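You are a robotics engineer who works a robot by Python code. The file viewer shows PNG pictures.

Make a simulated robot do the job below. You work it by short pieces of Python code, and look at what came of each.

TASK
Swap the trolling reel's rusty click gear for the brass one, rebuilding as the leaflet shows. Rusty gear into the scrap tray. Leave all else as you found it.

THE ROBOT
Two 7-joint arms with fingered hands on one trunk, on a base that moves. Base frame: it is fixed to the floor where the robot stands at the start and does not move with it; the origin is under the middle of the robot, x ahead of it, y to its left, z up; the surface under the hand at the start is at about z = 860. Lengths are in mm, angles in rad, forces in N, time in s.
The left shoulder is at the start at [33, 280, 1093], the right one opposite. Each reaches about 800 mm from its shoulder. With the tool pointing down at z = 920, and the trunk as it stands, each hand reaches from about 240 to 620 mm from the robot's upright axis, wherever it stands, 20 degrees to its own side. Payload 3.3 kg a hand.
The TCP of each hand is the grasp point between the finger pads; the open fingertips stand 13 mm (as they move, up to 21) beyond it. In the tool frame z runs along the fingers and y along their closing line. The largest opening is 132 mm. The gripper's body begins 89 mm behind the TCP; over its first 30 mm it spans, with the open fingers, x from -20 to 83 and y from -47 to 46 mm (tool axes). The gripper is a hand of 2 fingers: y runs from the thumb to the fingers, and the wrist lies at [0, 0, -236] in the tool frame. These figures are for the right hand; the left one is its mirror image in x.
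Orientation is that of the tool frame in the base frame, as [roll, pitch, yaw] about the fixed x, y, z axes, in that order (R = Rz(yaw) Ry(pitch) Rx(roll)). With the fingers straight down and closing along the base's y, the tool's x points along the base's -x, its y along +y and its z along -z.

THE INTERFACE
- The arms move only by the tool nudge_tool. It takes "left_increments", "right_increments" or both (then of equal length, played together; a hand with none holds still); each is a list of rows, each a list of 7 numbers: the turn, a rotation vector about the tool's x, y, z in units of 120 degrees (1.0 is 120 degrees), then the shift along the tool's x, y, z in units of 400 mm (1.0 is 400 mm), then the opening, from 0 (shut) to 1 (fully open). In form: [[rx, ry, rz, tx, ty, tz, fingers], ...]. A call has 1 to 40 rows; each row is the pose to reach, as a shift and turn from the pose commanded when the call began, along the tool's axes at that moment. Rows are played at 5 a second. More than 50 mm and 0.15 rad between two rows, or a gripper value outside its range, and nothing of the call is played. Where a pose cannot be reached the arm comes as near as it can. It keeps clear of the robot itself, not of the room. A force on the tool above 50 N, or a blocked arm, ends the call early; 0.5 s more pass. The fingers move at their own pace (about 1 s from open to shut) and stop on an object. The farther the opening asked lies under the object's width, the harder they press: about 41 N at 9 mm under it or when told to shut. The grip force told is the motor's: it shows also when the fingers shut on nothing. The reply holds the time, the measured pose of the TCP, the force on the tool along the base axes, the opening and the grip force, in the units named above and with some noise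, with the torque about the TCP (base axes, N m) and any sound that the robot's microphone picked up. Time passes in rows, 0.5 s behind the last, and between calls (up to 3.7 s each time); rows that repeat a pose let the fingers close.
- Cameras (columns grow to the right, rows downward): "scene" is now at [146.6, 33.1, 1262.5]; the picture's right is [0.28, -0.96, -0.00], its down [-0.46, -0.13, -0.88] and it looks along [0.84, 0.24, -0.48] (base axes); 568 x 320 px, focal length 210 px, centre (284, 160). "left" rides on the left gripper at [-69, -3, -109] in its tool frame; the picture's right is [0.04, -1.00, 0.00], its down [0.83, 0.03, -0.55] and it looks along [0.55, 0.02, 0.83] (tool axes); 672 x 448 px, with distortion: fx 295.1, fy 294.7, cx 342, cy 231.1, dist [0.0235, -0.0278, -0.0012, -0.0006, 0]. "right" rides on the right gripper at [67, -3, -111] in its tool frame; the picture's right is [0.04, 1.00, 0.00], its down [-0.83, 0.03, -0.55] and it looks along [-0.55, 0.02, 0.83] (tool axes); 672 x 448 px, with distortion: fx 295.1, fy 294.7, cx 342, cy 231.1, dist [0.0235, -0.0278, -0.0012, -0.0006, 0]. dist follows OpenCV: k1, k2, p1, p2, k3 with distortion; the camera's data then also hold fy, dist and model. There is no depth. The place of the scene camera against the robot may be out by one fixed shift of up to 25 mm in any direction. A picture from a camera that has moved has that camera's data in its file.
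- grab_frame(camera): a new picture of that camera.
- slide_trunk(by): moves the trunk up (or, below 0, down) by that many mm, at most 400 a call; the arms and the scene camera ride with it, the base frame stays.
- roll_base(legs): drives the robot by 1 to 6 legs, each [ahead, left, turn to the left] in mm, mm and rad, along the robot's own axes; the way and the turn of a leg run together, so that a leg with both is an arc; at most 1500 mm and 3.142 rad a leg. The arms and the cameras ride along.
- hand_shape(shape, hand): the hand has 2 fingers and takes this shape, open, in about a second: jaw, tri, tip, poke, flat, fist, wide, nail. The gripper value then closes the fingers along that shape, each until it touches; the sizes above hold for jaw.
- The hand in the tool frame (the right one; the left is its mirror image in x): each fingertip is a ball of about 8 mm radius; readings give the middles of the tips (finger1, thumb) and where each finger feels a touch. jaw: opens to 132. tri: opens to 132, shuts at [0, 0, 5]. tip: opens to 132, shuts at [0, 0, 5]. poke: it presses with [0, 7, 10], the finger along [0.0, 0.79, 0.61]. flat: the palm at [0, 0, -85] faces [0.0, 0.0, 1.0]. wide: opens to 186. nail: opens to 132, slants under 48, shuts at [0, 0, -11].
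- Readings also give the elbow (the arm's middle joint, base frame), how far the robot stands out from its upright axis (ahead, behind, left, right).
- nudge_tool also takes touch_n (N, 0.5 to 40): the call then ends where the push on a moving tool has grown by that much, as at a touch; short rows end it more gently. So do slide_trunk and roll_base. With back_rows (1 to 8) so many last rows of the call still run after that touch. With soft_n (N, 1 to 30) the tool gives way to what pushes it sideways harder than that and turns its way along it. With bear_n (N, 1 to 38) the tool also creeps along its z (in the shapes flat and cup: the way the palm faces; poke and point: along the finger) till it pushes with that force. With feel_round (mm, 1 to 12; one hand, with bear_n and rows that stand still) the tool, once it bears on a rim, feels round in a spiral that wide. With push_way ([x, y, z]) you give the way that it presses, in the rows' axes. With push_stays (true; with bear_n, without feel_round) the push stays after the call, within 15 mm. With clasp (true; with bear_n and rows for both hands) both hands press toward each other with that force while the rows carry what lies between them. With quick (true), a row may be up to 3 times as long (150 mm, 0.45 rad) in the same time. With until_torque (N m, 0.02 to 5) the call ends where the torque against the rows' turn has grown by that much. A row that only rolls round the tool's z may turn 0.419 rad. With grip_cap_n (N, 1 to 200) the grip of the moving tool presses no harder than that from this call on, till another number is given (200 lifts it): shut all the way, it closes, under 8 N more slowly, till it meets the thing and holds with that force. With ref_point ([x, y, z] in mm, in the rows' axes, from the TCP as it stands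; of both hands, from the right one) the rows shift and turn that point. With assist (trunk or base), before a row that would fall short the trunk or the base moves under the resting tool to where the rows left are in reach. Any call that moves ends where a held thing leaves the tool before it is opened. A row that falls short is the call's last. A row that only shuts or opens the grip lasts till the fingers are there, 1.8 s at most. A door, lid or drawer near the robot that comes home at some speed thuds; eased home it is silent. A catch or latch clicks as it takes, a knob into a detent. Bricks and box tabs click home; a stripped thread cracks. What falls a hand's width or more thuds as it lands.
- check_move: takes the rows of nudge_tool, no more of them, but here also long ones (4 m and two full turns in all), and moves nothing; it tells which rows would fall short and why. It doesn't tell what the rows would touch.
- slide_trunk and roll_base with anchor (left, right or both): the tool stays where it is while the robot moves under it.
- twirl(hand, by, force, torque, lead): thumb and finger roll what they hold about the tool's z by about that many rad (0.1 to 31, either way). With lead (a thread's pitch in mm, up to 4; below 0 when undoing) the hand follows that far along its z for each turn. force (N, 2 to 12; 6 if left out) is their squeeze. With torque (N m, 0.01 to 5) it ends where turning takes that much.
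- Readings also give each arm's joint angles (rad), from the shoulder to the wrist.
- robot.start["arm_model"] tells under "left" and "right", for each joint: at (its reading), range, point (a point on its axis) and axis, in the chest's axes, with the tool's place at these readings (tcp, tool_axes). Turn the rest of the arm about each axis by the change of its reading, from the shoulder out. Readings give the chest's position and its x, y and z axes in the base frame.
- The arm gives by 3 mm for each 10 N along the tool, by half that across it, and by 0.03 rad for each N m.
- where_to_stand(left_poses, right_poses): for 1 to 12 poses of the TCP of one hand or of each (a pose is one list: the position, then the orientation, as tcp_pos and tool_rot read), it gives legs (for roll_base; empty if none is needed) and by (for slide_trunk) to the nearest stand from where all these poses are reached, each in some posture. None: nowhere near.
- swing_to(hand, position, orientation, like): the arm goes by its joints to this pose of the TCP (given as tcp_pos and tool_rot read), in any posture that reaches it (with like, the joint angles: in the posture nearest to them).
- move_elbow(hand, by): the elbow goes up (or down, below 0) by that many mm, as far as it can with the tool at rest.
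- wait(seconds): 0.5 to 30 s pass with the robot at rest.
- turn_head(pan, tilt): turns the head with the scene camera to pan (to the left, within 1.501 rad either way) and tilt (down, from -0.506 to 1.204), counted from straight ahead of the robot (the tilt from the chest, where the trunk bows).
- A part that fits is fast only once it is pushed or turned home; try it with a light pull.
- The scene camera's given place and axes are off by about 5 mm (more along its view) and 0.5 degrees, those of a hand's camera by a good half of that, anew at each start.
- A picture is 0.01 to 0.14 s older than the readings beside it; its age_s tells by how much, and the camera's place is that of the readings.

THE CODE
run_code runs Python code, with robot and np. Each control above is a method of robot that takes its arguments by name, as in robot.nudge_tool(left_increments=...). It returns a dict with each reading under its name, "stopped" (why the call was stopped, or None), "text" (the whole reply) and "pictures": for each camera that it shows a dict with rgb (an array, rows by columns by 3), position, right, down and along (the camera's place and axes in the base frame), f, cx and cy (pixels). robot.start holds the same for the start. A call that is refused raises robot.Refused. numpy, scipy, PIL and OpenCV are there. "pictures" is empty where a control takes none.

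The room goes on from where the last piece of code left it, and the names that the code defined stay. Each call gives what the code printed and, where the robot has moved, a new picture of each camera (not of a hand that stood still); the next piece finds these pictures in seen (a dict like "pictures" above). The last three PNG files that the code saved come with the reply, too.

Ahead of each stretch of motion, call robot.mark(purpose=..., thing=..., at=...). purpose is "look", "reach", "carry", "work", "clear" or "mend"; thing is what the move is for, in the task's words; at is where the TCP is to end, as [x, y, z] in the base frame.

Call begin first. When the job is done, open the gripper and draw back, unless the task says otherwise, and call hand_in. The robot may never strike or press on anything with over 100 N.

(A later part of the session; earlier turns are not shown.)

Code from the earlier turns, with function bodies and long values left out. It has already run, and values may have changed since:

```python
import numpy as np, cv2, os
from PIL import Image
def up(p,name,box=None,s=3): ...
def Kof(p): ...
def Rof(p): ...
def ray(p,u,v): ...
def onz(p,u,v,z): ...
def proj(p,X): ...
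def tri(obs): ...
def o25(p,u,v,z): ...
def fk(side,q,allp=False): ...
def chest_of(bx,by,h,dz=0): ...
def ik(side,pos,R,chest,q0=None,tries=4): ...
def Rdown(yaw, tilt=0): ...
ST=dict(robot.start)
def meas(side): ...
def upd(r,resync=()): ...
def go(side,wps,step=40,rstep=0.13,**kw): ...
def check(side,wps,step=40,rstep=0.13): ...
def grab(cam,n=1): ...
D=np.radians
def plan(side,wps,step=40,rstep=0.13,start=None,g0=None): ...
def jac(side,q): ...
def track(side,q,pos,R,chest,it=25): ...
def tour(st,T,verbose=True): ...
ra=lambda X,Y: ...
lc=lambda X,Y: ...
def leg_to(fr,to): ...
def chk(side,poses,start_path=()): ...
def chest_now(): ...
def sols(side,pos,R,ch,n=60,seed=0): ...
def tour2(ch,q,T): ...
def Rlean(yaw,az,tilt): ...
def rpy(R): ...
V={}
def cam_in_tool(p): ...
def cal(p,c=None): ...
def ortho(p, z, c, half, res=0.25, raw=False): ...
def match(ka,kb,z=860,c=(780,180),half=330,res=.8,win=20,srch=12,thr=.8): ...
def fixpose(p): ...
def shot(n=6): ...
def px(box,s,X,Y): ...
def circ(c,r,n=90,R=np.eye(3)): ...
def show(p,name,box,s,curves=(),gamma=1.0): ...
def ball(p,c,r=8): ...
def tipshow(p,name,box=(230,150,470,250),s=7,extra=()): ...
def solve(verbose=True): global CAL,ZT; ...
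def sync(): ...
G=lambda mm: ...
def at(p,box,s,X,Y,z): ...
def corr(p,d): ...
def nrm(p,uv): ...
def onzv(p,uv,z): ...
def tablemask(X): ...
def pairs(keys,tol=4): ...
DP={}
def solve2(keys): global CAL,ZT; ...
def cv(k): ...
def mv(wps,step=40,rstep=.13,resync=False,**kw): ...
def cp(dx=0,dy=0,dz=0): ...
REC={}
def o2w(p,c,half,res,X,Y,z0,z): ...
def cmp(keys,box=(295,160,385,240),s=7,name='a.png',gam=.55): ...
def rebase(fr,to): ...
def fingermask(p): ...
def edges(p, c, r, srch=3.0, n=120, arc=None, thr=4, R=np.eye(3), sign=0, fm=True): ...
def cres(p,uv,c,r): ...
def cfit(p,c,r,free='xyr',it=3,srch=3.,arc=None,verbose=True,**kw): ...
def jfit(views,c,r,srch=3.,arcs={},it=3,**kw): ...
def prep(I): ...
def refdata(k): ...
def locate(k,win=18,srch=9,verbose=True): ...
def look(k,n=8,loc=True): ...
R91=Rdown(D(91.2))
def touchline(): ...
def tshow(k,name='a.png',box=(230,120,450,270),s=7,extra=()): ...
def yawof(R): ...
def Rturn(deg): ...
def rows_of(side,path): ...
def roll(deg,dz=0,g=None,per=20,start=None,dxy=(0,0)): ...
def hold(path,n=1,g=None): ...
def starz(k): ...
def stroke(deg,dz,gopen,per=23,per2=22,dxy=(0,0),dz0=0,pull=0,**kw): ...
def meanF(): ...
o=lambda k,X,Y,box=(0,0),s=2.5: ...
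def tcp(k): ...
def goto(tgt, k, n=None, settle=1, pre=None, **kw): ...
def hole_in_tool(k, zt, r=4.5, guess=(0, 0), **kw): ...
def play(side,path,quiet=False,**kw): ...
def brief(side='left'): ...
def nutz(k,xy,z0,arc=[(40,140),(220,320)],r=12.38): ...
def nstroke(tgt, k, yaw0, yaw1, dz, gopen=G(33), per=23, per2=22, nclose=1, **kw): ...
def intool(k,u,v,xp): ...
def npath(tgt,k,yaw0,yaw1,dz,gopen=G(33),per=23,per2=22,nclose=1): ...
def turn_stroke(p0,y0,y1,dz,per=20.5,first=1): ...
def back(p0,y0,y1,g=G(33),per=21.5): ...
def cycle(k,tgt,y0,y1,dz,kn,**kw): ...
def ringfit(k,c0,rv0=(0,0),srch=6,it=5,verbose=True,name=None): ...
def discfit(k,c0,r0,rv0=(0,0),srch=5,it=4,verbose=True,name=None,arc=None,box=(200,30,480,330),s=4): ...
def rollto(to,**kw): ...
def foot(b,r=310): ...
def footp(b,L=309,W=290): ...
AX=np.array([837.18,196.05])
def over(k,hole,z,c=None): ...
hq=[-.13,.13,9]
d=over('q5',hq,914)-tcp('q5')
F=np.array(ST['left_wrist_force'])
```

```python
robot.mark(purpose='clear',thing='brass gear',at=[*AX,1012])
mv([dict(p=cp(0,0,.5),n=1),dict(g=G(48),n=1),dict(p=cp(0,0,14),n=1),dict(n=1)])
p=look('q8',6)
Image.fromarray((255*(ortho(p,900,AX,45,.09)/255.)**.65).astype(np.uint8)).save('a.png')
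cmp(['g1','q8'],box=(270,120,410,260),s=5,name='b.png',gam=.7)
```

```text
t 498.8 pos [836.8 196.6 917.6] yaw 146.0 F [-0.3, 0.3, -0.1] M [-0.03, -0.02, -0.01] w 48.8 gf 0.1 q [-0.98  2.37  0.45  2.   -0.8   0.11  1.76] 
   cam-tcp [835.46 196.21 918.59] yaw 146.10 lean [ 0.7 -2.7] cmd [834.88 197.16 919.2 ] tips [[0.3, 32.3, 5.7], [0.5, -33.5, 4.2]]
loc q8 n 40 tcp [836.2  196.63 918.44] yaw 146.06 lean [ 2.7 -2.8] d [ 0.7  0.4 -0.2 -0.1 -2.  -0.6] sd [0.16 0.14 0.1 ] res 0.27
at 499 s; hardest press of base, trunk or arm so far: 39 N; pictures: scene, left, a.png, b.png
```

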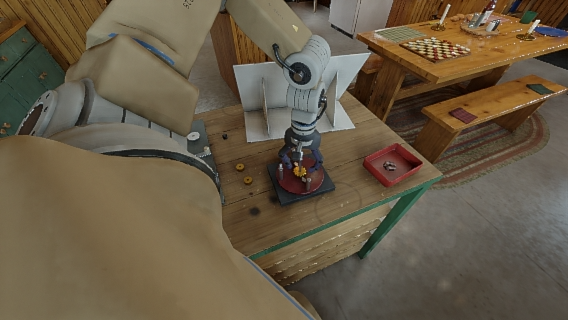

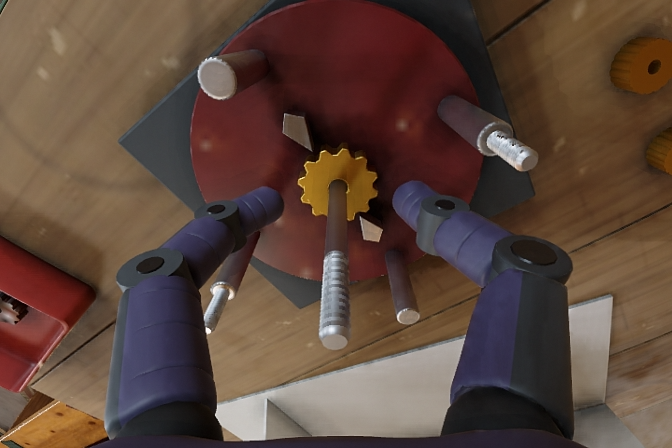

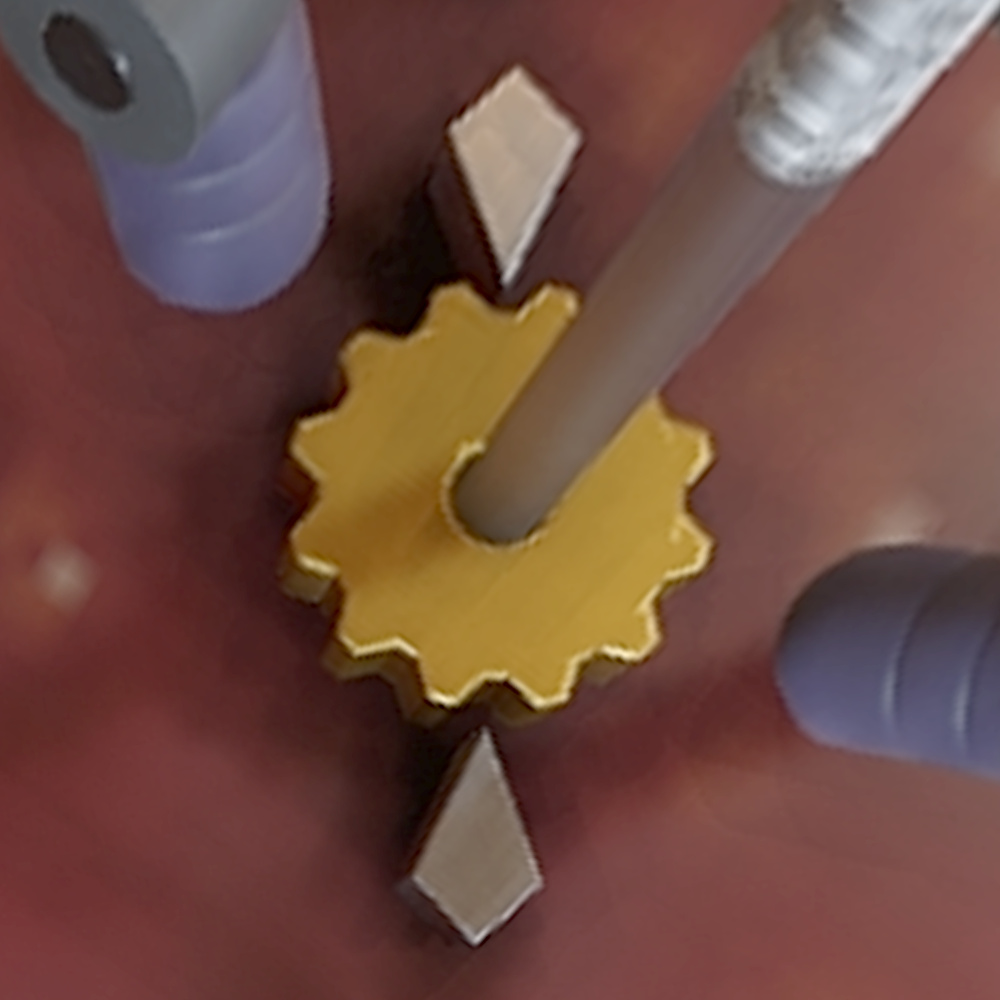

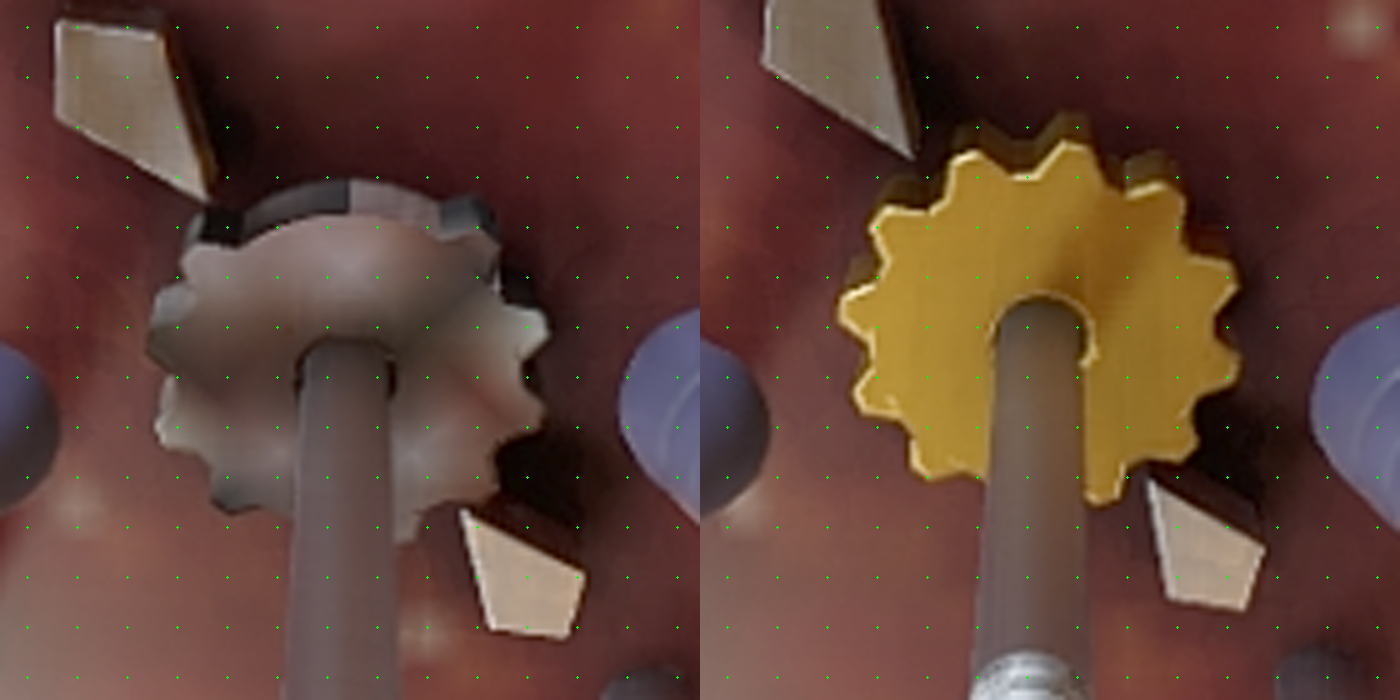

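```python
mv([dict(p=cp(.8,-.4,95),step=35)])
robot.mark(purpose='reach',thing='spool',at=[739,-263,916.5])
SC=REC['spool']['c']; print(SC)
wps=[dict(p=[800,95,1015],R=Rdown(D(128))),dict(p=[740,-80,985],R=Rdown(D(102))),dict(p=[739,-255,950],R=R91,g=G(42)),dict(p=[SC[0],SC[1],932],n=1),dict(n=1)]
if check('left',wps+[dict(p=[SC[0],SC[1],915])]).startswith('every'):
    mv(wps,step=45)
    V['u0']=shot(6); DP.pop('u0',None); xs=discfit('u0',SC,51.5,name='a.png'); cfit(cv('u0'),xs[:3],51.5,'xyz')
```

```text
t 500.0 pos [ 836.3  197.1 1013.5] yaw 146.0 F [-0.3, -0.8, 0.1] M [0.01, -0.01, 0.03] w 48.7 gf 0.1 q [-0.67  2.36  0.46  2.07 -0.96  0.34  1.78] 
   cam-tcp [ 836.57  197.49 1013.47] yaw 146.09 lean [ 0.7 -3. ] cmd [ 835.68  196.76 1014.2 ] tips [[0.3, 32.3, 5.7], [0.5, -33.5, 4.2]]
[ 739.152 -263.385  902.93 ]
every row is in reach
left fingertips at the last pose, as now bent (base frame): [[773.0, -264.0, 910.0], [708.0, -265.0, 911.0]]
t 504.0 pos [ 740.8 -264.3  934.3] yaw 90.9 F [-0.5, 0.9, 0.1] M [0.04, -0.02, -0.02] w 41.3 gf 0.1 q [ 0.8   2.48 -1.99  2.04 -0.51  0.18 -0.71] 
   cam-tcp [ 739.79 -264.03  933.48] yaw 91.03 lean [ 1.7 -2.3] cmd [ 739.15 -263.38  932.  ] tips [[-0.3, 29.7, 4.6], [0.3, -29.2, 5.1]]
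u0 disc [ 738.71 -262.95  901.12] tilt deg about x,y [-1.05  0.02] in tool [ 1.17 -1.11 32.35] mad 0.21 152
fit {'x': 738.76, 'y': -263.21, 'z': 900.59, 'r': 51.5} n 96 mad 0.11
at 504 s; hardest press of base, trunk or arm so far: 39 N; pictures: scene, left, a.png
```

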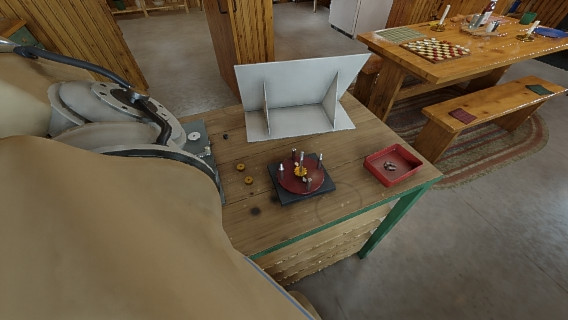

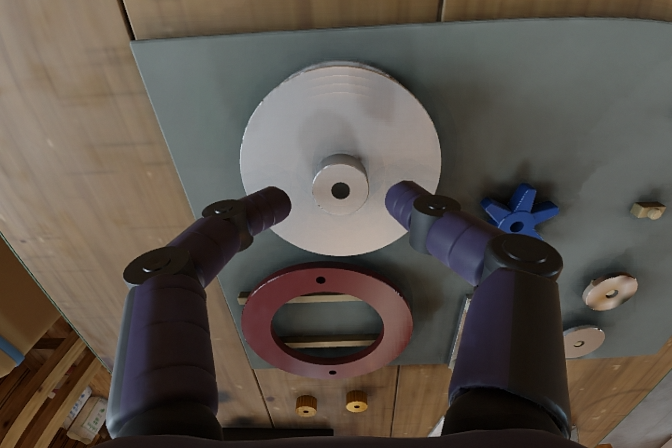

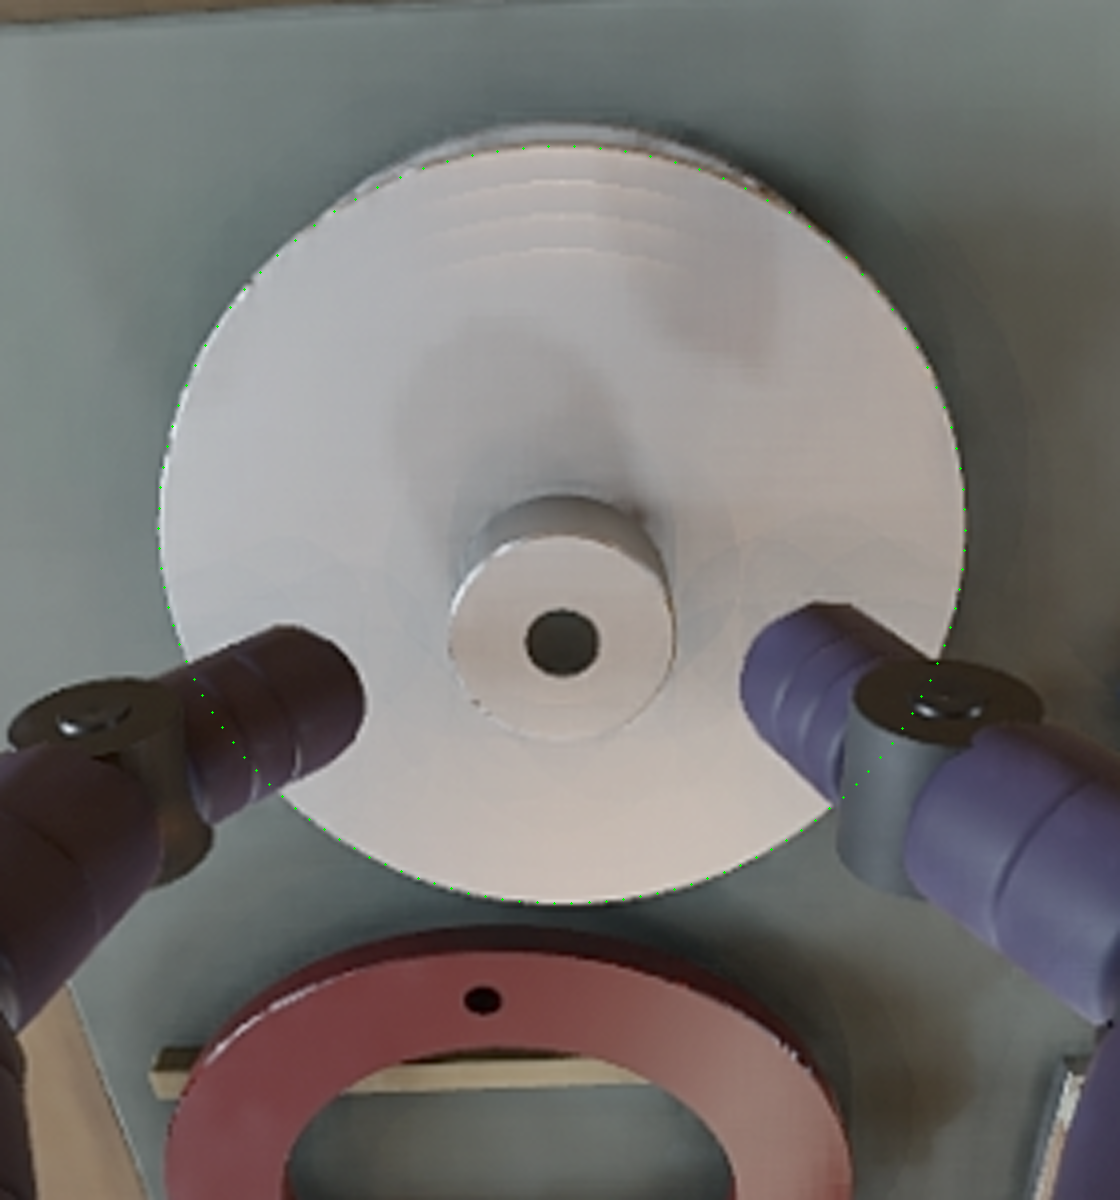

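```python
d=np.array([738.75,-263.1,900.8+14.0])-tcp('u0')
mv([dict(p=cp(*d),g=G(36),n=3),dict(n=1)])
V['uG']=shot(6); DP.pop('uG',None); c,_,_=cfit(cv('uG'),tcp('uG')-[0,0,14],51.5,'xyz'); xs=discfit('uG',c,51.5)
d=(c+xs[:3])/2+[0,0,14.0]-tcp('uG'); print(d)
mv(([dict(p=cp(*d),n=1)] if np.linalg.norm(d)>.5 else [])+[dict(g=0,n=1),dict(n=1)],grip_cap_n=18); touchline()
V['uH']=shot(6); DP.pop('uH',None); xs=discfit('uH',c,51.5); print(hole_in_tool('uH',-1,4.6))
cmp(['sH','uH'],box=(215,50,465,290),s=3,name='a.png',gam=.9)
```

```text
t 505.3 pos [ 739.4 -263.1  915.2] yaw 90.9 F [0.2, 0.5, 6.2] M [-0.03, 0.06, 0.0] w 36.2 gf 0.1 q [ 0.82  2.42 -2.05  2.02 -0.45  0.15 -0.7 ] 
   cam-tcp [ 739.76 -262.68  914.07] yaw 91.09 lean [ 1.2 -0.9] cmd [ 738.11 -262.45  913.32] tips [[-0.4, 25.2, 4.6], [0.1, -26.4, 3.8]]
fit {'x': 739.13, 'y': -262.84, 'z': 900.41, 'r': 51.5} n 86 mad 0.14
uG disc [ 739.02 -262.81  900.77] tilt deg about x,y [-0.51 -0.34] in tool [-0.1  -0.75 13.3 ] mad 0.21 125
[-0.68  -0.147  0.519]
t 506.4 pos [ 738.3 -263.8  916.5] yaw 91.0 F [-1.4, 0.4, 6.4] M [-0.03, 0.13, -0.01] w 23.1 gf 15.8 q [ 0.82  2.42 -2.05  2.02 -0.45  0.15 -0.7 ] 
   | left_mean force: [-0.94, 0.41, 7.01]
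   cam-tcp [ 737.87 -263.73  916.  ] yaw 91.07 lean [-4.4 -0.5] cmd [ 737.43 -262.6   913.84] tips [[-0.1, 21.6, 5.1], [-0.3, -18.6, 4.9]]
['left_touch: [[0.7, 19.1, 11.0], [0.1, -20.0, 13.0]]']
uH disc [ 739.66 -263.35  902.27] tilt deg about x,y [-0.9  -0.11] in tool [ 0.36  1.86 13.72] mad 0.23 121
(array([-0.512,  1.749, -1.   ]), np.float64(4.434048789223654))
at 506 s; hardest press of base, trunk or arm so far: 39 N; pictures: scene, left, a.png
```

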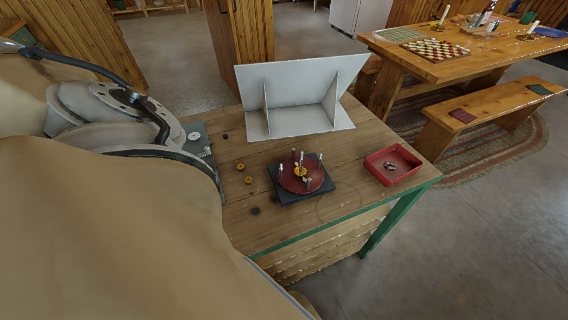

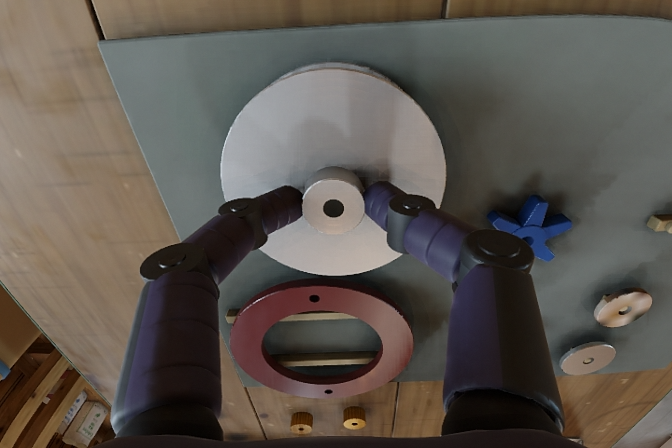

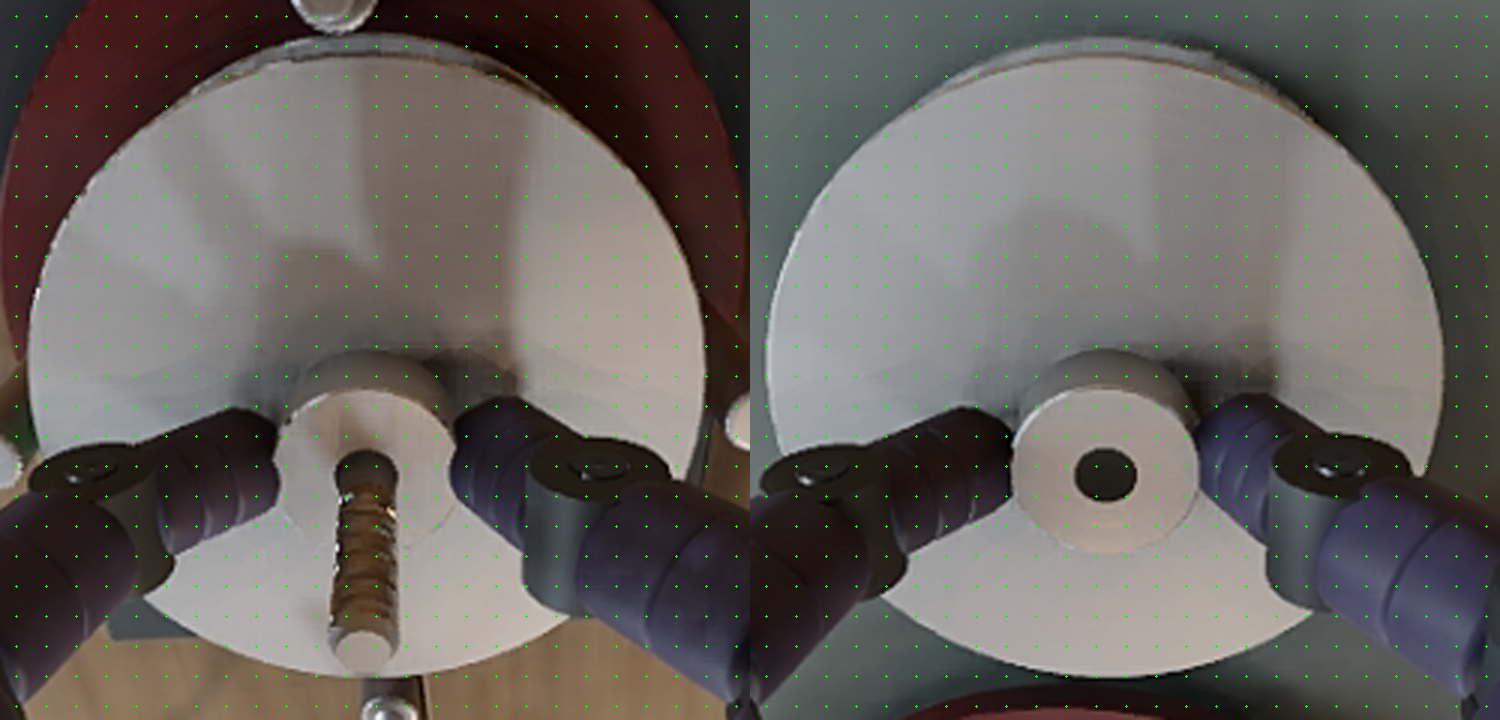

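```python
mv([dict(p=cp(1.3,0,2.2),n=1),dict(n=2)]); touchline()
V['uH2']=shot(6); DP.pop('uH2',None); xs=discfit('uH2',c,51.5); print(hole_in_tool('uH2',-1,4.6))
cmp(['sH','uH2'],box=(215,50,465,290),s=3,name='a.png',gam=.9)
```

```text
t 507.1 pos [ 740.  -263.5  915.2] yaw 91.0 F [-0.6, 0.0, -0.9] M [0.0, 0.03, -0.03] w 22.2 gf 18.0 q [ 0.82  2.43 -2.05  2.03 -0.45  0.14 -0.7 ] 
   | left_mean force: [-0.86, -0.31, -1.47]
   cam-tcp [ 739.48 -263.12  914.99] yaw 91.01 lean [ 1.5 -2.2] cmd [ 738.73 -262.6   916.04] tips [[-0.3, 18.3, 5.2], [-0.2, -17.9, 3.7]]
['left_touch: [[1.7, 13.9, 4.9], [-0.7, -13.0, 5.0]]']
uH2 disc [ 740.35 -262.74  901.36] tilt deg about x,y [-0.48 -0.46] in tool [ 0.39  0.86 13.63] mad 0.18 116
(array([-0.211,  1.04 , -1.   ]), np.float64(4.473457186125619))
at 507 s; hardest press of base, trunk or arm so far: 39 N; pictures: scene, a.png
```

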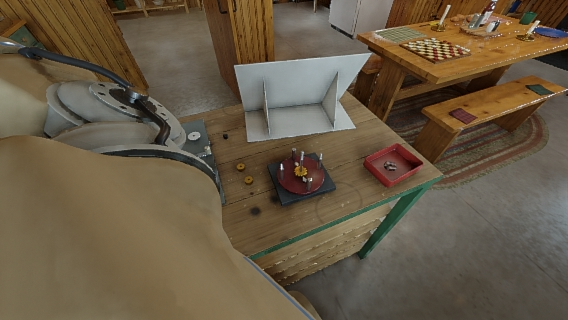

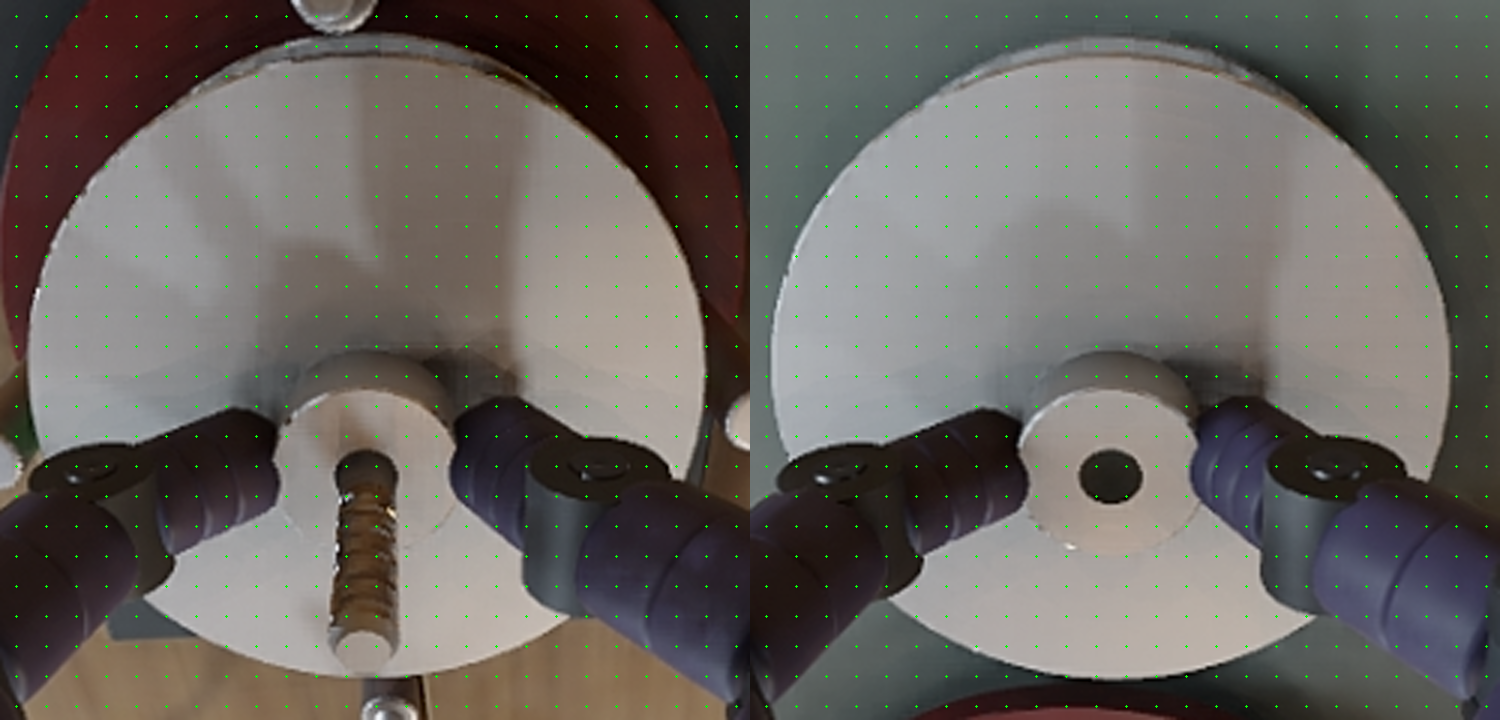

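```python
robot.mark(purpose='carry',thing='spool',at=[*AX,949])
wps=[dict(p=cp(0,0,8),n=2),dict(p=cp(0,5,35),n=2),dict(p=[740,-80,990],step=36),dict(p=[798,90,1048],step=36),dict(p=[832,182,1050],step=30),dict(p=[AX[0]-1.5,AX[1]+.5,1044],n=2),dict(n=1)]
if check('left',wps).startswith('every'):
    mv(wps); touchline()
    look('u1',8); xs=discfit('u1',tcp('u1')-[0,0,14.3],51.5); print(hole_in_tool('u1',-.5,4.6))
    cmp(['uH2','u1'],box=(215,50,465,290),s=3,name='a.png',gam=.9)
    s=grab('scene',8); show(s,'b.png',(265,120,335,200),12,gamma=.8);
```

```text
every row is in reach
left fingertips at the last pose, as now bent (base frame): [[857.0, 196.0, 1038.0], [820.0, 196.0, 1039.0]]
t 512.1 pos [ 837.2  197.1 1042.8] yaw 91.1 F [0.2, 0.7, -4.1] M [0.02, 0.0, 0.01] w 21.8 gf 17.8 q [-0.58  2.37  0.47  2.07 -1.    0.42  0.81] 
   cam-tcp [ 838.67  197.38 1042.05] yaw 91.10 lean [ 3.3 -1.2] cmd [ 835.68  196.55 1044.  ] tips [[-0.3, 18.3, 5.2], [0.3, -17.1, 4.7]]
['left_touch: [[0.6, 14.0, 5.4], [-0.5, -11.9, 3.7]]']
loc u1 n 42 tcp [ 836.81  197.02 1042.45] yaw 91.01 lean [ 2.3 -0.7] d [-1.9 -0.4  0.4  0.5  1.  -1.5] sd [0.5  0.36 0.36] res 0.14
u1 disc [ 837.98  197.1  1028.49] tilt deg about x,y [-1.    0.13] in tool [ 0.07  1.14 13.96] mad 0.18 141
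(array([-0.034,  0.952, -0.5  ]), np.float64(4.4516415851361835))
at 512 s; hardest press of base, trunk or arm so far: 39 N; pictures: scene, left, a.png, b.png
```

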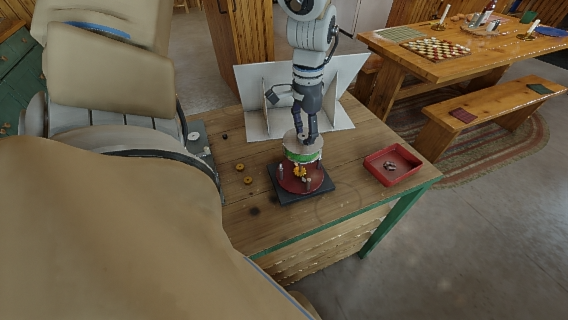

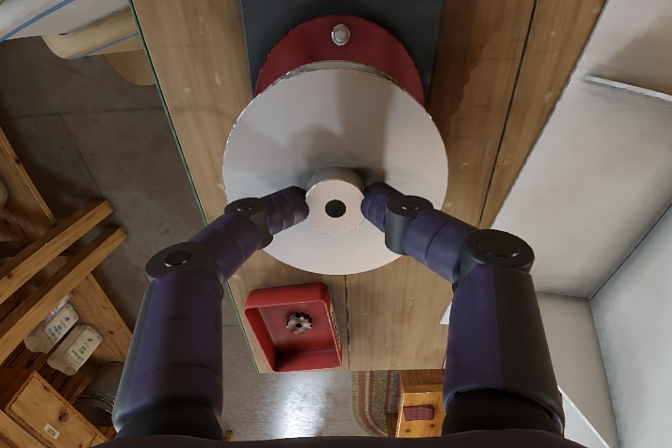

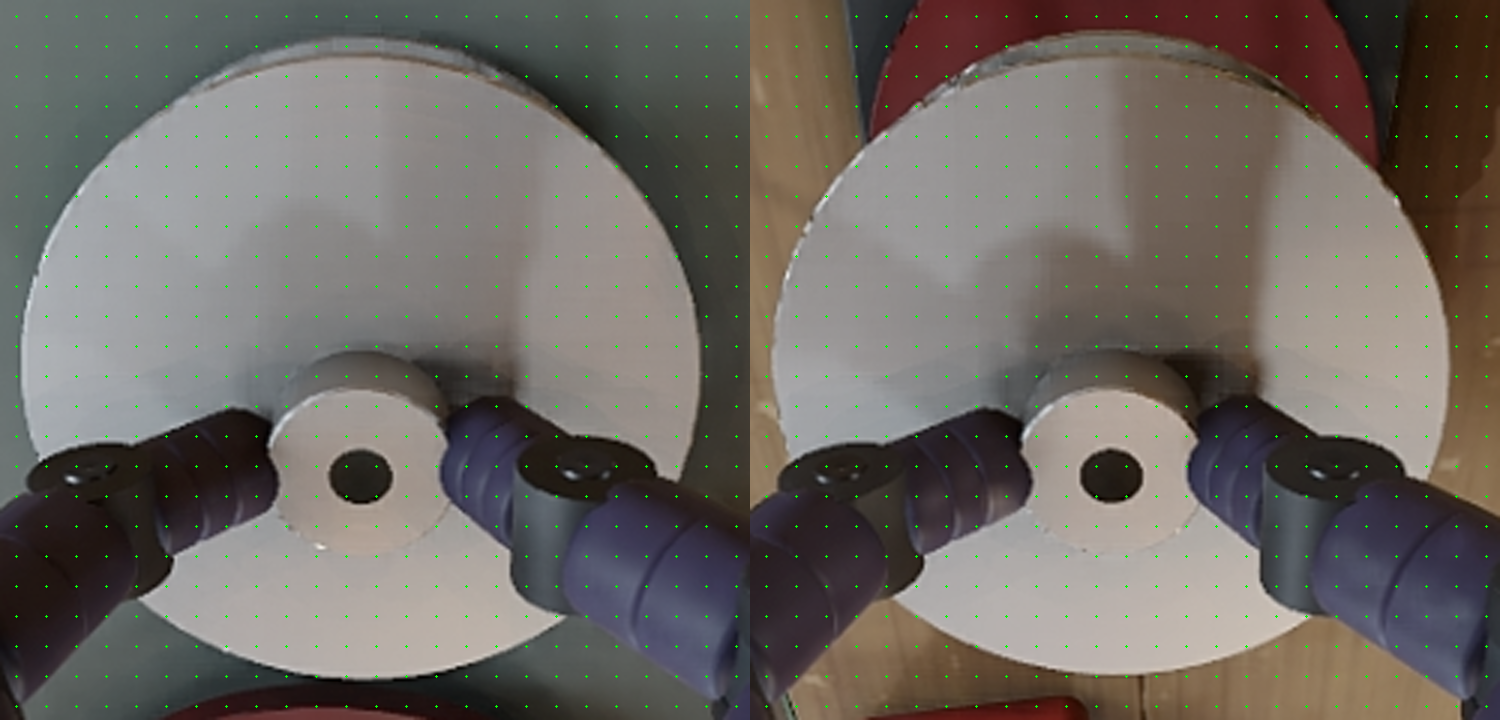

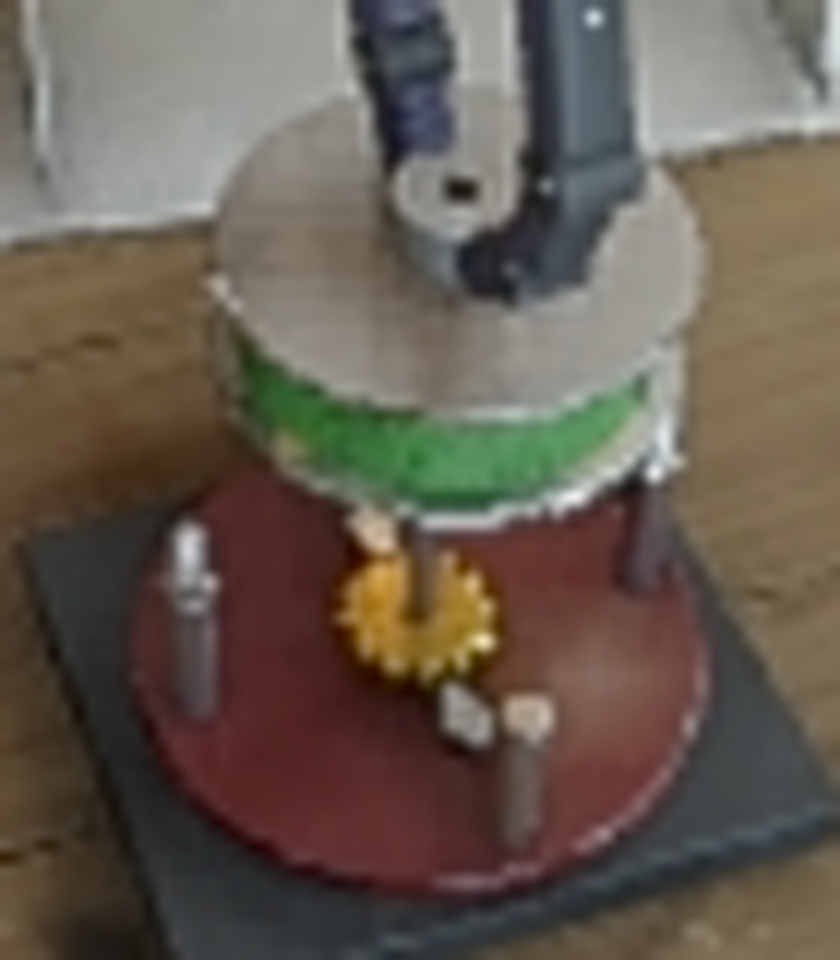

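```python
ks=('s0','s1','sH','sL','g0','gN','gM','q2','q3')
S1=jfit({k:cv(k) for k in ks},[832.9,136.2,956.5],2.1,srch=2)
P1=jfit({k:cv(k) for k in ('s0','s1','sH','sL')},[832.9,136.2,936.6],5.3,srch=2.5)
for k in('s0','sH','sL','sM','u1'):
    print(k); cfit(cv(k),P1[:3],P1[3],'xy',srch=2.5); cfit(cv(k),S1[:3],S1[3],'xy',srch=1.5); cfit(cv(k),[837.2,196.3,888.9],72,'xy',arc=[(205,335)])
p=cv('u1'); u=proj(p,[P1[:3]])[0].round().astype(int)
show(p,'a.png',(u[0]-30,u[1]-25,u[0]+30,u[1]+25),16,[(circ(P1[:3],P1[3]),(0,255,0)),(circ(S1[:3],S1[3]),(255,0,0))],gamma=.8);
```

```text
jfit [833.53 136.22 954.15   2.57] mad [0.21, 0.16, 0.13, 0.2, 0.16, 0.21, 0.11, 0.19, 0.14]
jfit [834.34 136.35 931.96   5.6 ] mad [0.06, 0.05, 0.07, 0.14]
s0
fit {'x': 834.4, 'y': 136.29, 'z': 931.96, 'r': 5.6} n 120 mad 0.06
fit {'x': 834.12, 'y': 136.87, 'z': 954.15, 'r': 2.57} n 84 mad 0.11
fit {'x': 837.31, 'y': 196.29, 'z': 888.9, 'r': 72.0} n 43 mad 0.12
sH
fit {'x': 834.43, 'y': 136.37, 'z': 931.96, 'r': 5.6} n 120 mad 0.05
fit {'x': 833.63, 'y': 136.18, 'z': 954.15, 'r': 2.57} n 88 mad 0.11
fit {'x': 837.26, 'y': 196.3, 'z': 888.9, 'r': 72.0} n 42 mad 0.03
sL
fit {'x': 834.18, 'y': 136.37, 'z': 931.96, 'r': 5.6} n 120 mad 0.09
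fit {'x': 833.48, 'y': 136.14, 'z': 954.15, 'r': 2.57} n 109 mad 0.20
fit {'x': 837.24, 'y': 196.36, 'z': 888.9, 'r': 72.0} n 42 mad 0.11
sM
fit {'x': 834.45, 'y': 136.26, 'z': 931.96, 'r': 5.6} n 120 mad 0.11
fit {'x': 833.74, 'y': 135.95, 'z': 954.15, 'r': 2.57} n 82 mad 0.09
fit {'x': 837.42, 'y': 196.43, 'z': 888.9, 'r': 72.0} n 44 mad 0.18
u1
fit {'x': 834.29, 'y': 136.1, 'z': 931.96, 'r': 5.6} n 120 mad 0.11
fit {'x': 834.18, 'y': 136.78, 'z': 954.15, 'r': 2.57} n 97 mad 0.14
fit {'x': 837.51, 'y': 196.45, 'z': 888.9, 'r': 72.0} n 43 mad 0.14
at 512 s; hardest press of base, trunk or arm so far: 39 N; pictures: a.png
```

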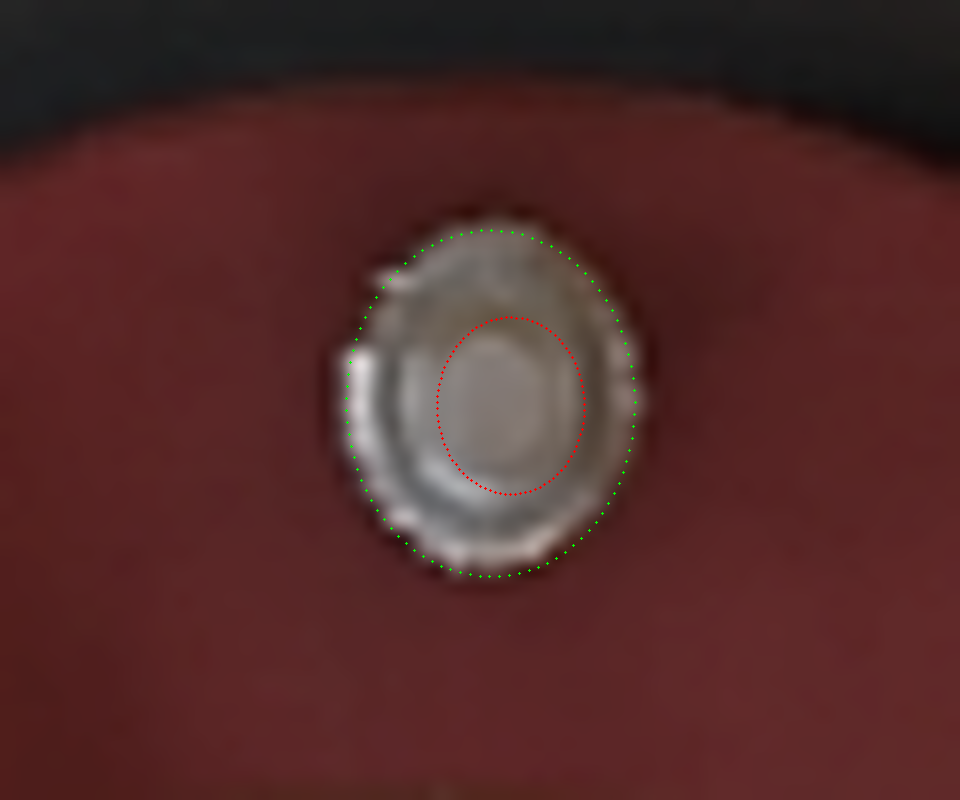

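```python
hs=[-.4,1.1,48.5]
d=over('u1',hs,1036.8)-tcp('u1'); print(d)
mv([dict(p=cp(*d),n=2),dict(n=1)])
look('u2',6); cfit(cv('u2'),P1[:3],P1[3],'xy',srch=2.5); d=over('u2',hs,1036.8)-tcp('u2'); print('corr',d)
if np.linalg.norm(d[:2])<2.5:
    mv([dict(p=cp(d[0],d[1],d[2]-.7),n=1),dict(p=cp(d[0],d[1],d[2]-15),step=2.1)],touch_n=3); touchline()
    look('u3',6); print(over('u3',hs,0)[:2]-tcp('u3')[:2]); xs=discfit('u3',tcp('u3')-[0,0,14],51.5)
    cmp(['u2','u3'],box=(215,50,465,290),s=3,name='a.png',gam=.9)
```

```text
[-0.846 -0.553 -5.653]
t 513.5 pos [ 836.2  194.8 1036.8] yaw 91.1 F [0.1, -0.2, -4.2] M [0.03, 0.04, 0.02] w 21.8 gf 18.6 q [-0.59  2.36  0.46  2.08 -0.99  0.4   0.81] 
   cam-tcp [ 836.28  195.37 1035.74] yaw 90.96 lean [ 0.9 -1.3] cmd [ 834.83  196.   1038.35] tips [[-0.3, 18.3, 5.2], [0.3, -17.1, 4.7]]
loc u2 n 43 tcp [ 836.11  195.57 1036.09] yaw 91.02 lean [ 0.8 -0.7] d [-0.2  0.2  0.3  0.7  0.1  0.9] sd [0.4  0.35 0.35] res 0.13
fit {'x': 834.45, 'y': 136.29, 'z': 931.96, 'r': 5.6} n 120 mad 0.07
corr [-0.077  0.888  0.712]
t 515.5 pos [ 836.5  196.3 1022.2] yaw 91.1 F [-0.3, 0.5, -4.0] M [0.01, -0.01, -0.03] w 21.8 gf 17.8 q [-0.63  2.36  0.46  2.07 -0.97  0.37  0.82] 
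   cam-tcp [ 836.5   197.28 1023.76] yaw 91.08 lean [ 3.3 -4.1] cmd [ 834.76  196.89 1024.06] tips [[-0.3, 18.3, 5.2], [0.3, -17.1, 4.7]]
['left_touch: [[0.8, 13.5, 5.3], [-0.8, -11.3, 4.2]]']
loc u3 n 61 tcp [ 835.95  196.85 1023.11] yaw 90.99 lean [ 2.5 -3.7] d [-0.5 -0.4 -0.7  0.3  0.8 -1.5] sd [0.37 0.31 0.3 ] res 0.15
[ 0.005 -0.235]
u3 disc [ 837.03  197.08 1009.24] tilt deg about x,y [-1.15 -0.04] in tool [ 0.26  1.06 13.86] mad 0.21 141
at 516 s; hardest press of base, trunk or arm so far: 39 N; pictures: scene, left, a.png
```

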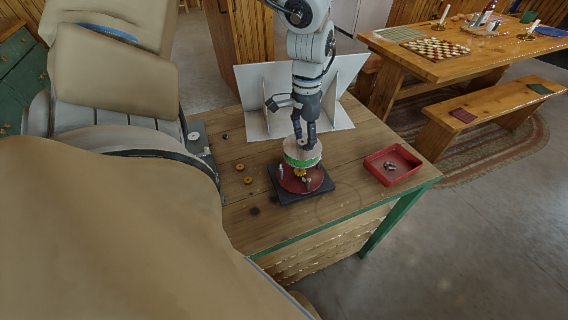

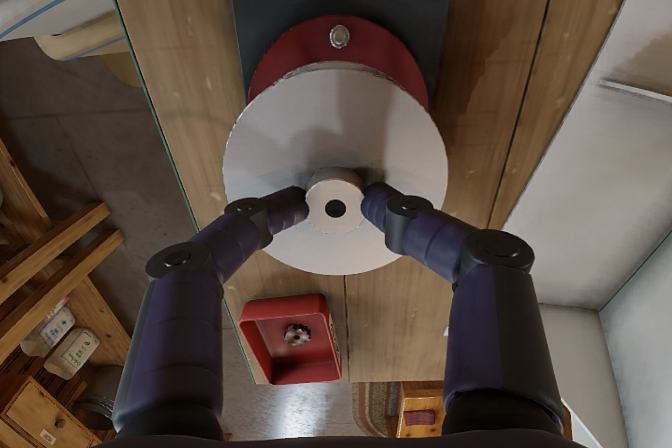

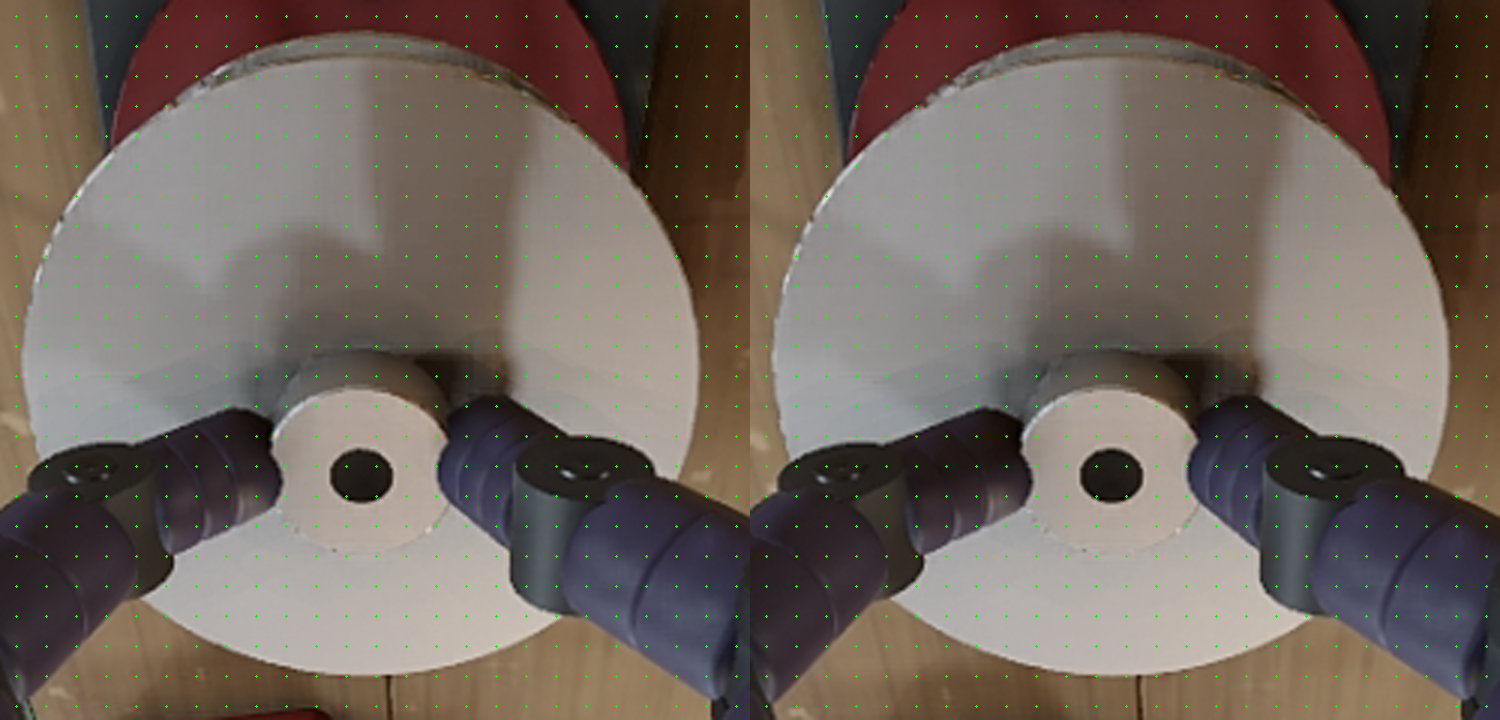

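```python
hs=[0,1.05,10]
d=over('u3',hs,982)-tcp('u3'); print(d)
mv([dict(p=cp(d[0],d[1],-8),n=2),dict(p=cp(*d),step=5)],touch_n=5); touchline()
look('u4',4); d=over('u4',hs,955)-tcp('u4'); print('corr',d)
if not ST['stopped']:
    mv([dict(p=cp(d[0],d[1],-5),n=1),dict(p=cp(*d),step=5),dict(p=cp(d[0],d[1],d[2]-9),step=1.8)],touch_n=4.5); touchline()
    look('u5',6); xs=discfit('u5',tcp('u5')-[0,0,14],51.5); cfit(cv('u5'),xs[:3],51.5,'xyz')
    cmp(['sH','u5'],box=(190,20,490,330),s=2,name='a.png',gam=.9)
```

```text
[  0.157  -0.778 -41.105]
t 517.7 pos [836.8 195.1 982. ] yaw 91.1 F [-1.4, -0.4, -5.1] M [-0.02, 0.02, 0.03] w 21.8 gf 17.6 q [-0.76  2.36  0.45  2.07 -0.9   0.25  0.83] 
   cam-tcp [837.52 194.24 981.86] yaw 91.01 lean [ 2.7 -2.6] cmd [834.91 196.11 982.95] tips [[-0.3, 18.3, 5.2], [0.3, -17.1, 4.7]]
['left_touch: [[1.6, 13.6, 5.3], [-0.7, -12.5, 4.2]]']
loc u4 n 72 tcp [837.39 195.35 981.82] yaw 91.04 lean [-0.3 -1.5] d [-0.1  1.1 -0.   1.1  3.1  0.6] sd [0.33 0.25 0.28] res 0.13
corr [ -1.253   0.691 -26.823]
t 520.7 pos [836.4 196.7 949.9] yaw 90.9 F [0.0, -1.4, -3.2] M [0.03, -0.02, 0.02] w 21.7 gf 18.1 q [-0.87  2.36  0.44  2.04 -0.84  0.18  0.81] STOP stopped in row 11 (left hand): the force on the tool changed by as much as was asked; the commanded pose now l
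   cam-tcp [835.86 196.28 949.85] yaw 90.93 lean [ 2.3 -1.2] cmd [833.66 196.8  949.9 ] tips [[-0.3, 18.3, 5.2], [0.3, -17.1, 4.7]]
['left_touch: [[0.1, 14.3, 4.6], [0.4, -12.2, 4.5]]']
loc u5 n 65 tcp [835.2  196.35 949.  ] yaw 90.97 lean [ 3.  -2.5] d [-0.7  0.1 -0.9 -1.3 -0.7  0.6] sd [0.23 0.19 0.25] res 0.10
u5 disc [836.66 196.38 934.82] tilt deg about x,y [-0.75  0.24] in tool [ 0.04  1.42 14.18] mad 0.23 144
fit {'x': 836.59, 'y': 196.1, 'z': 934.52, 'r': 51.5} n 91 mad 0.08
at 521 s; hardest press of base, trunk or arm so far: 39 N; pictures: scene, left, a.png
```

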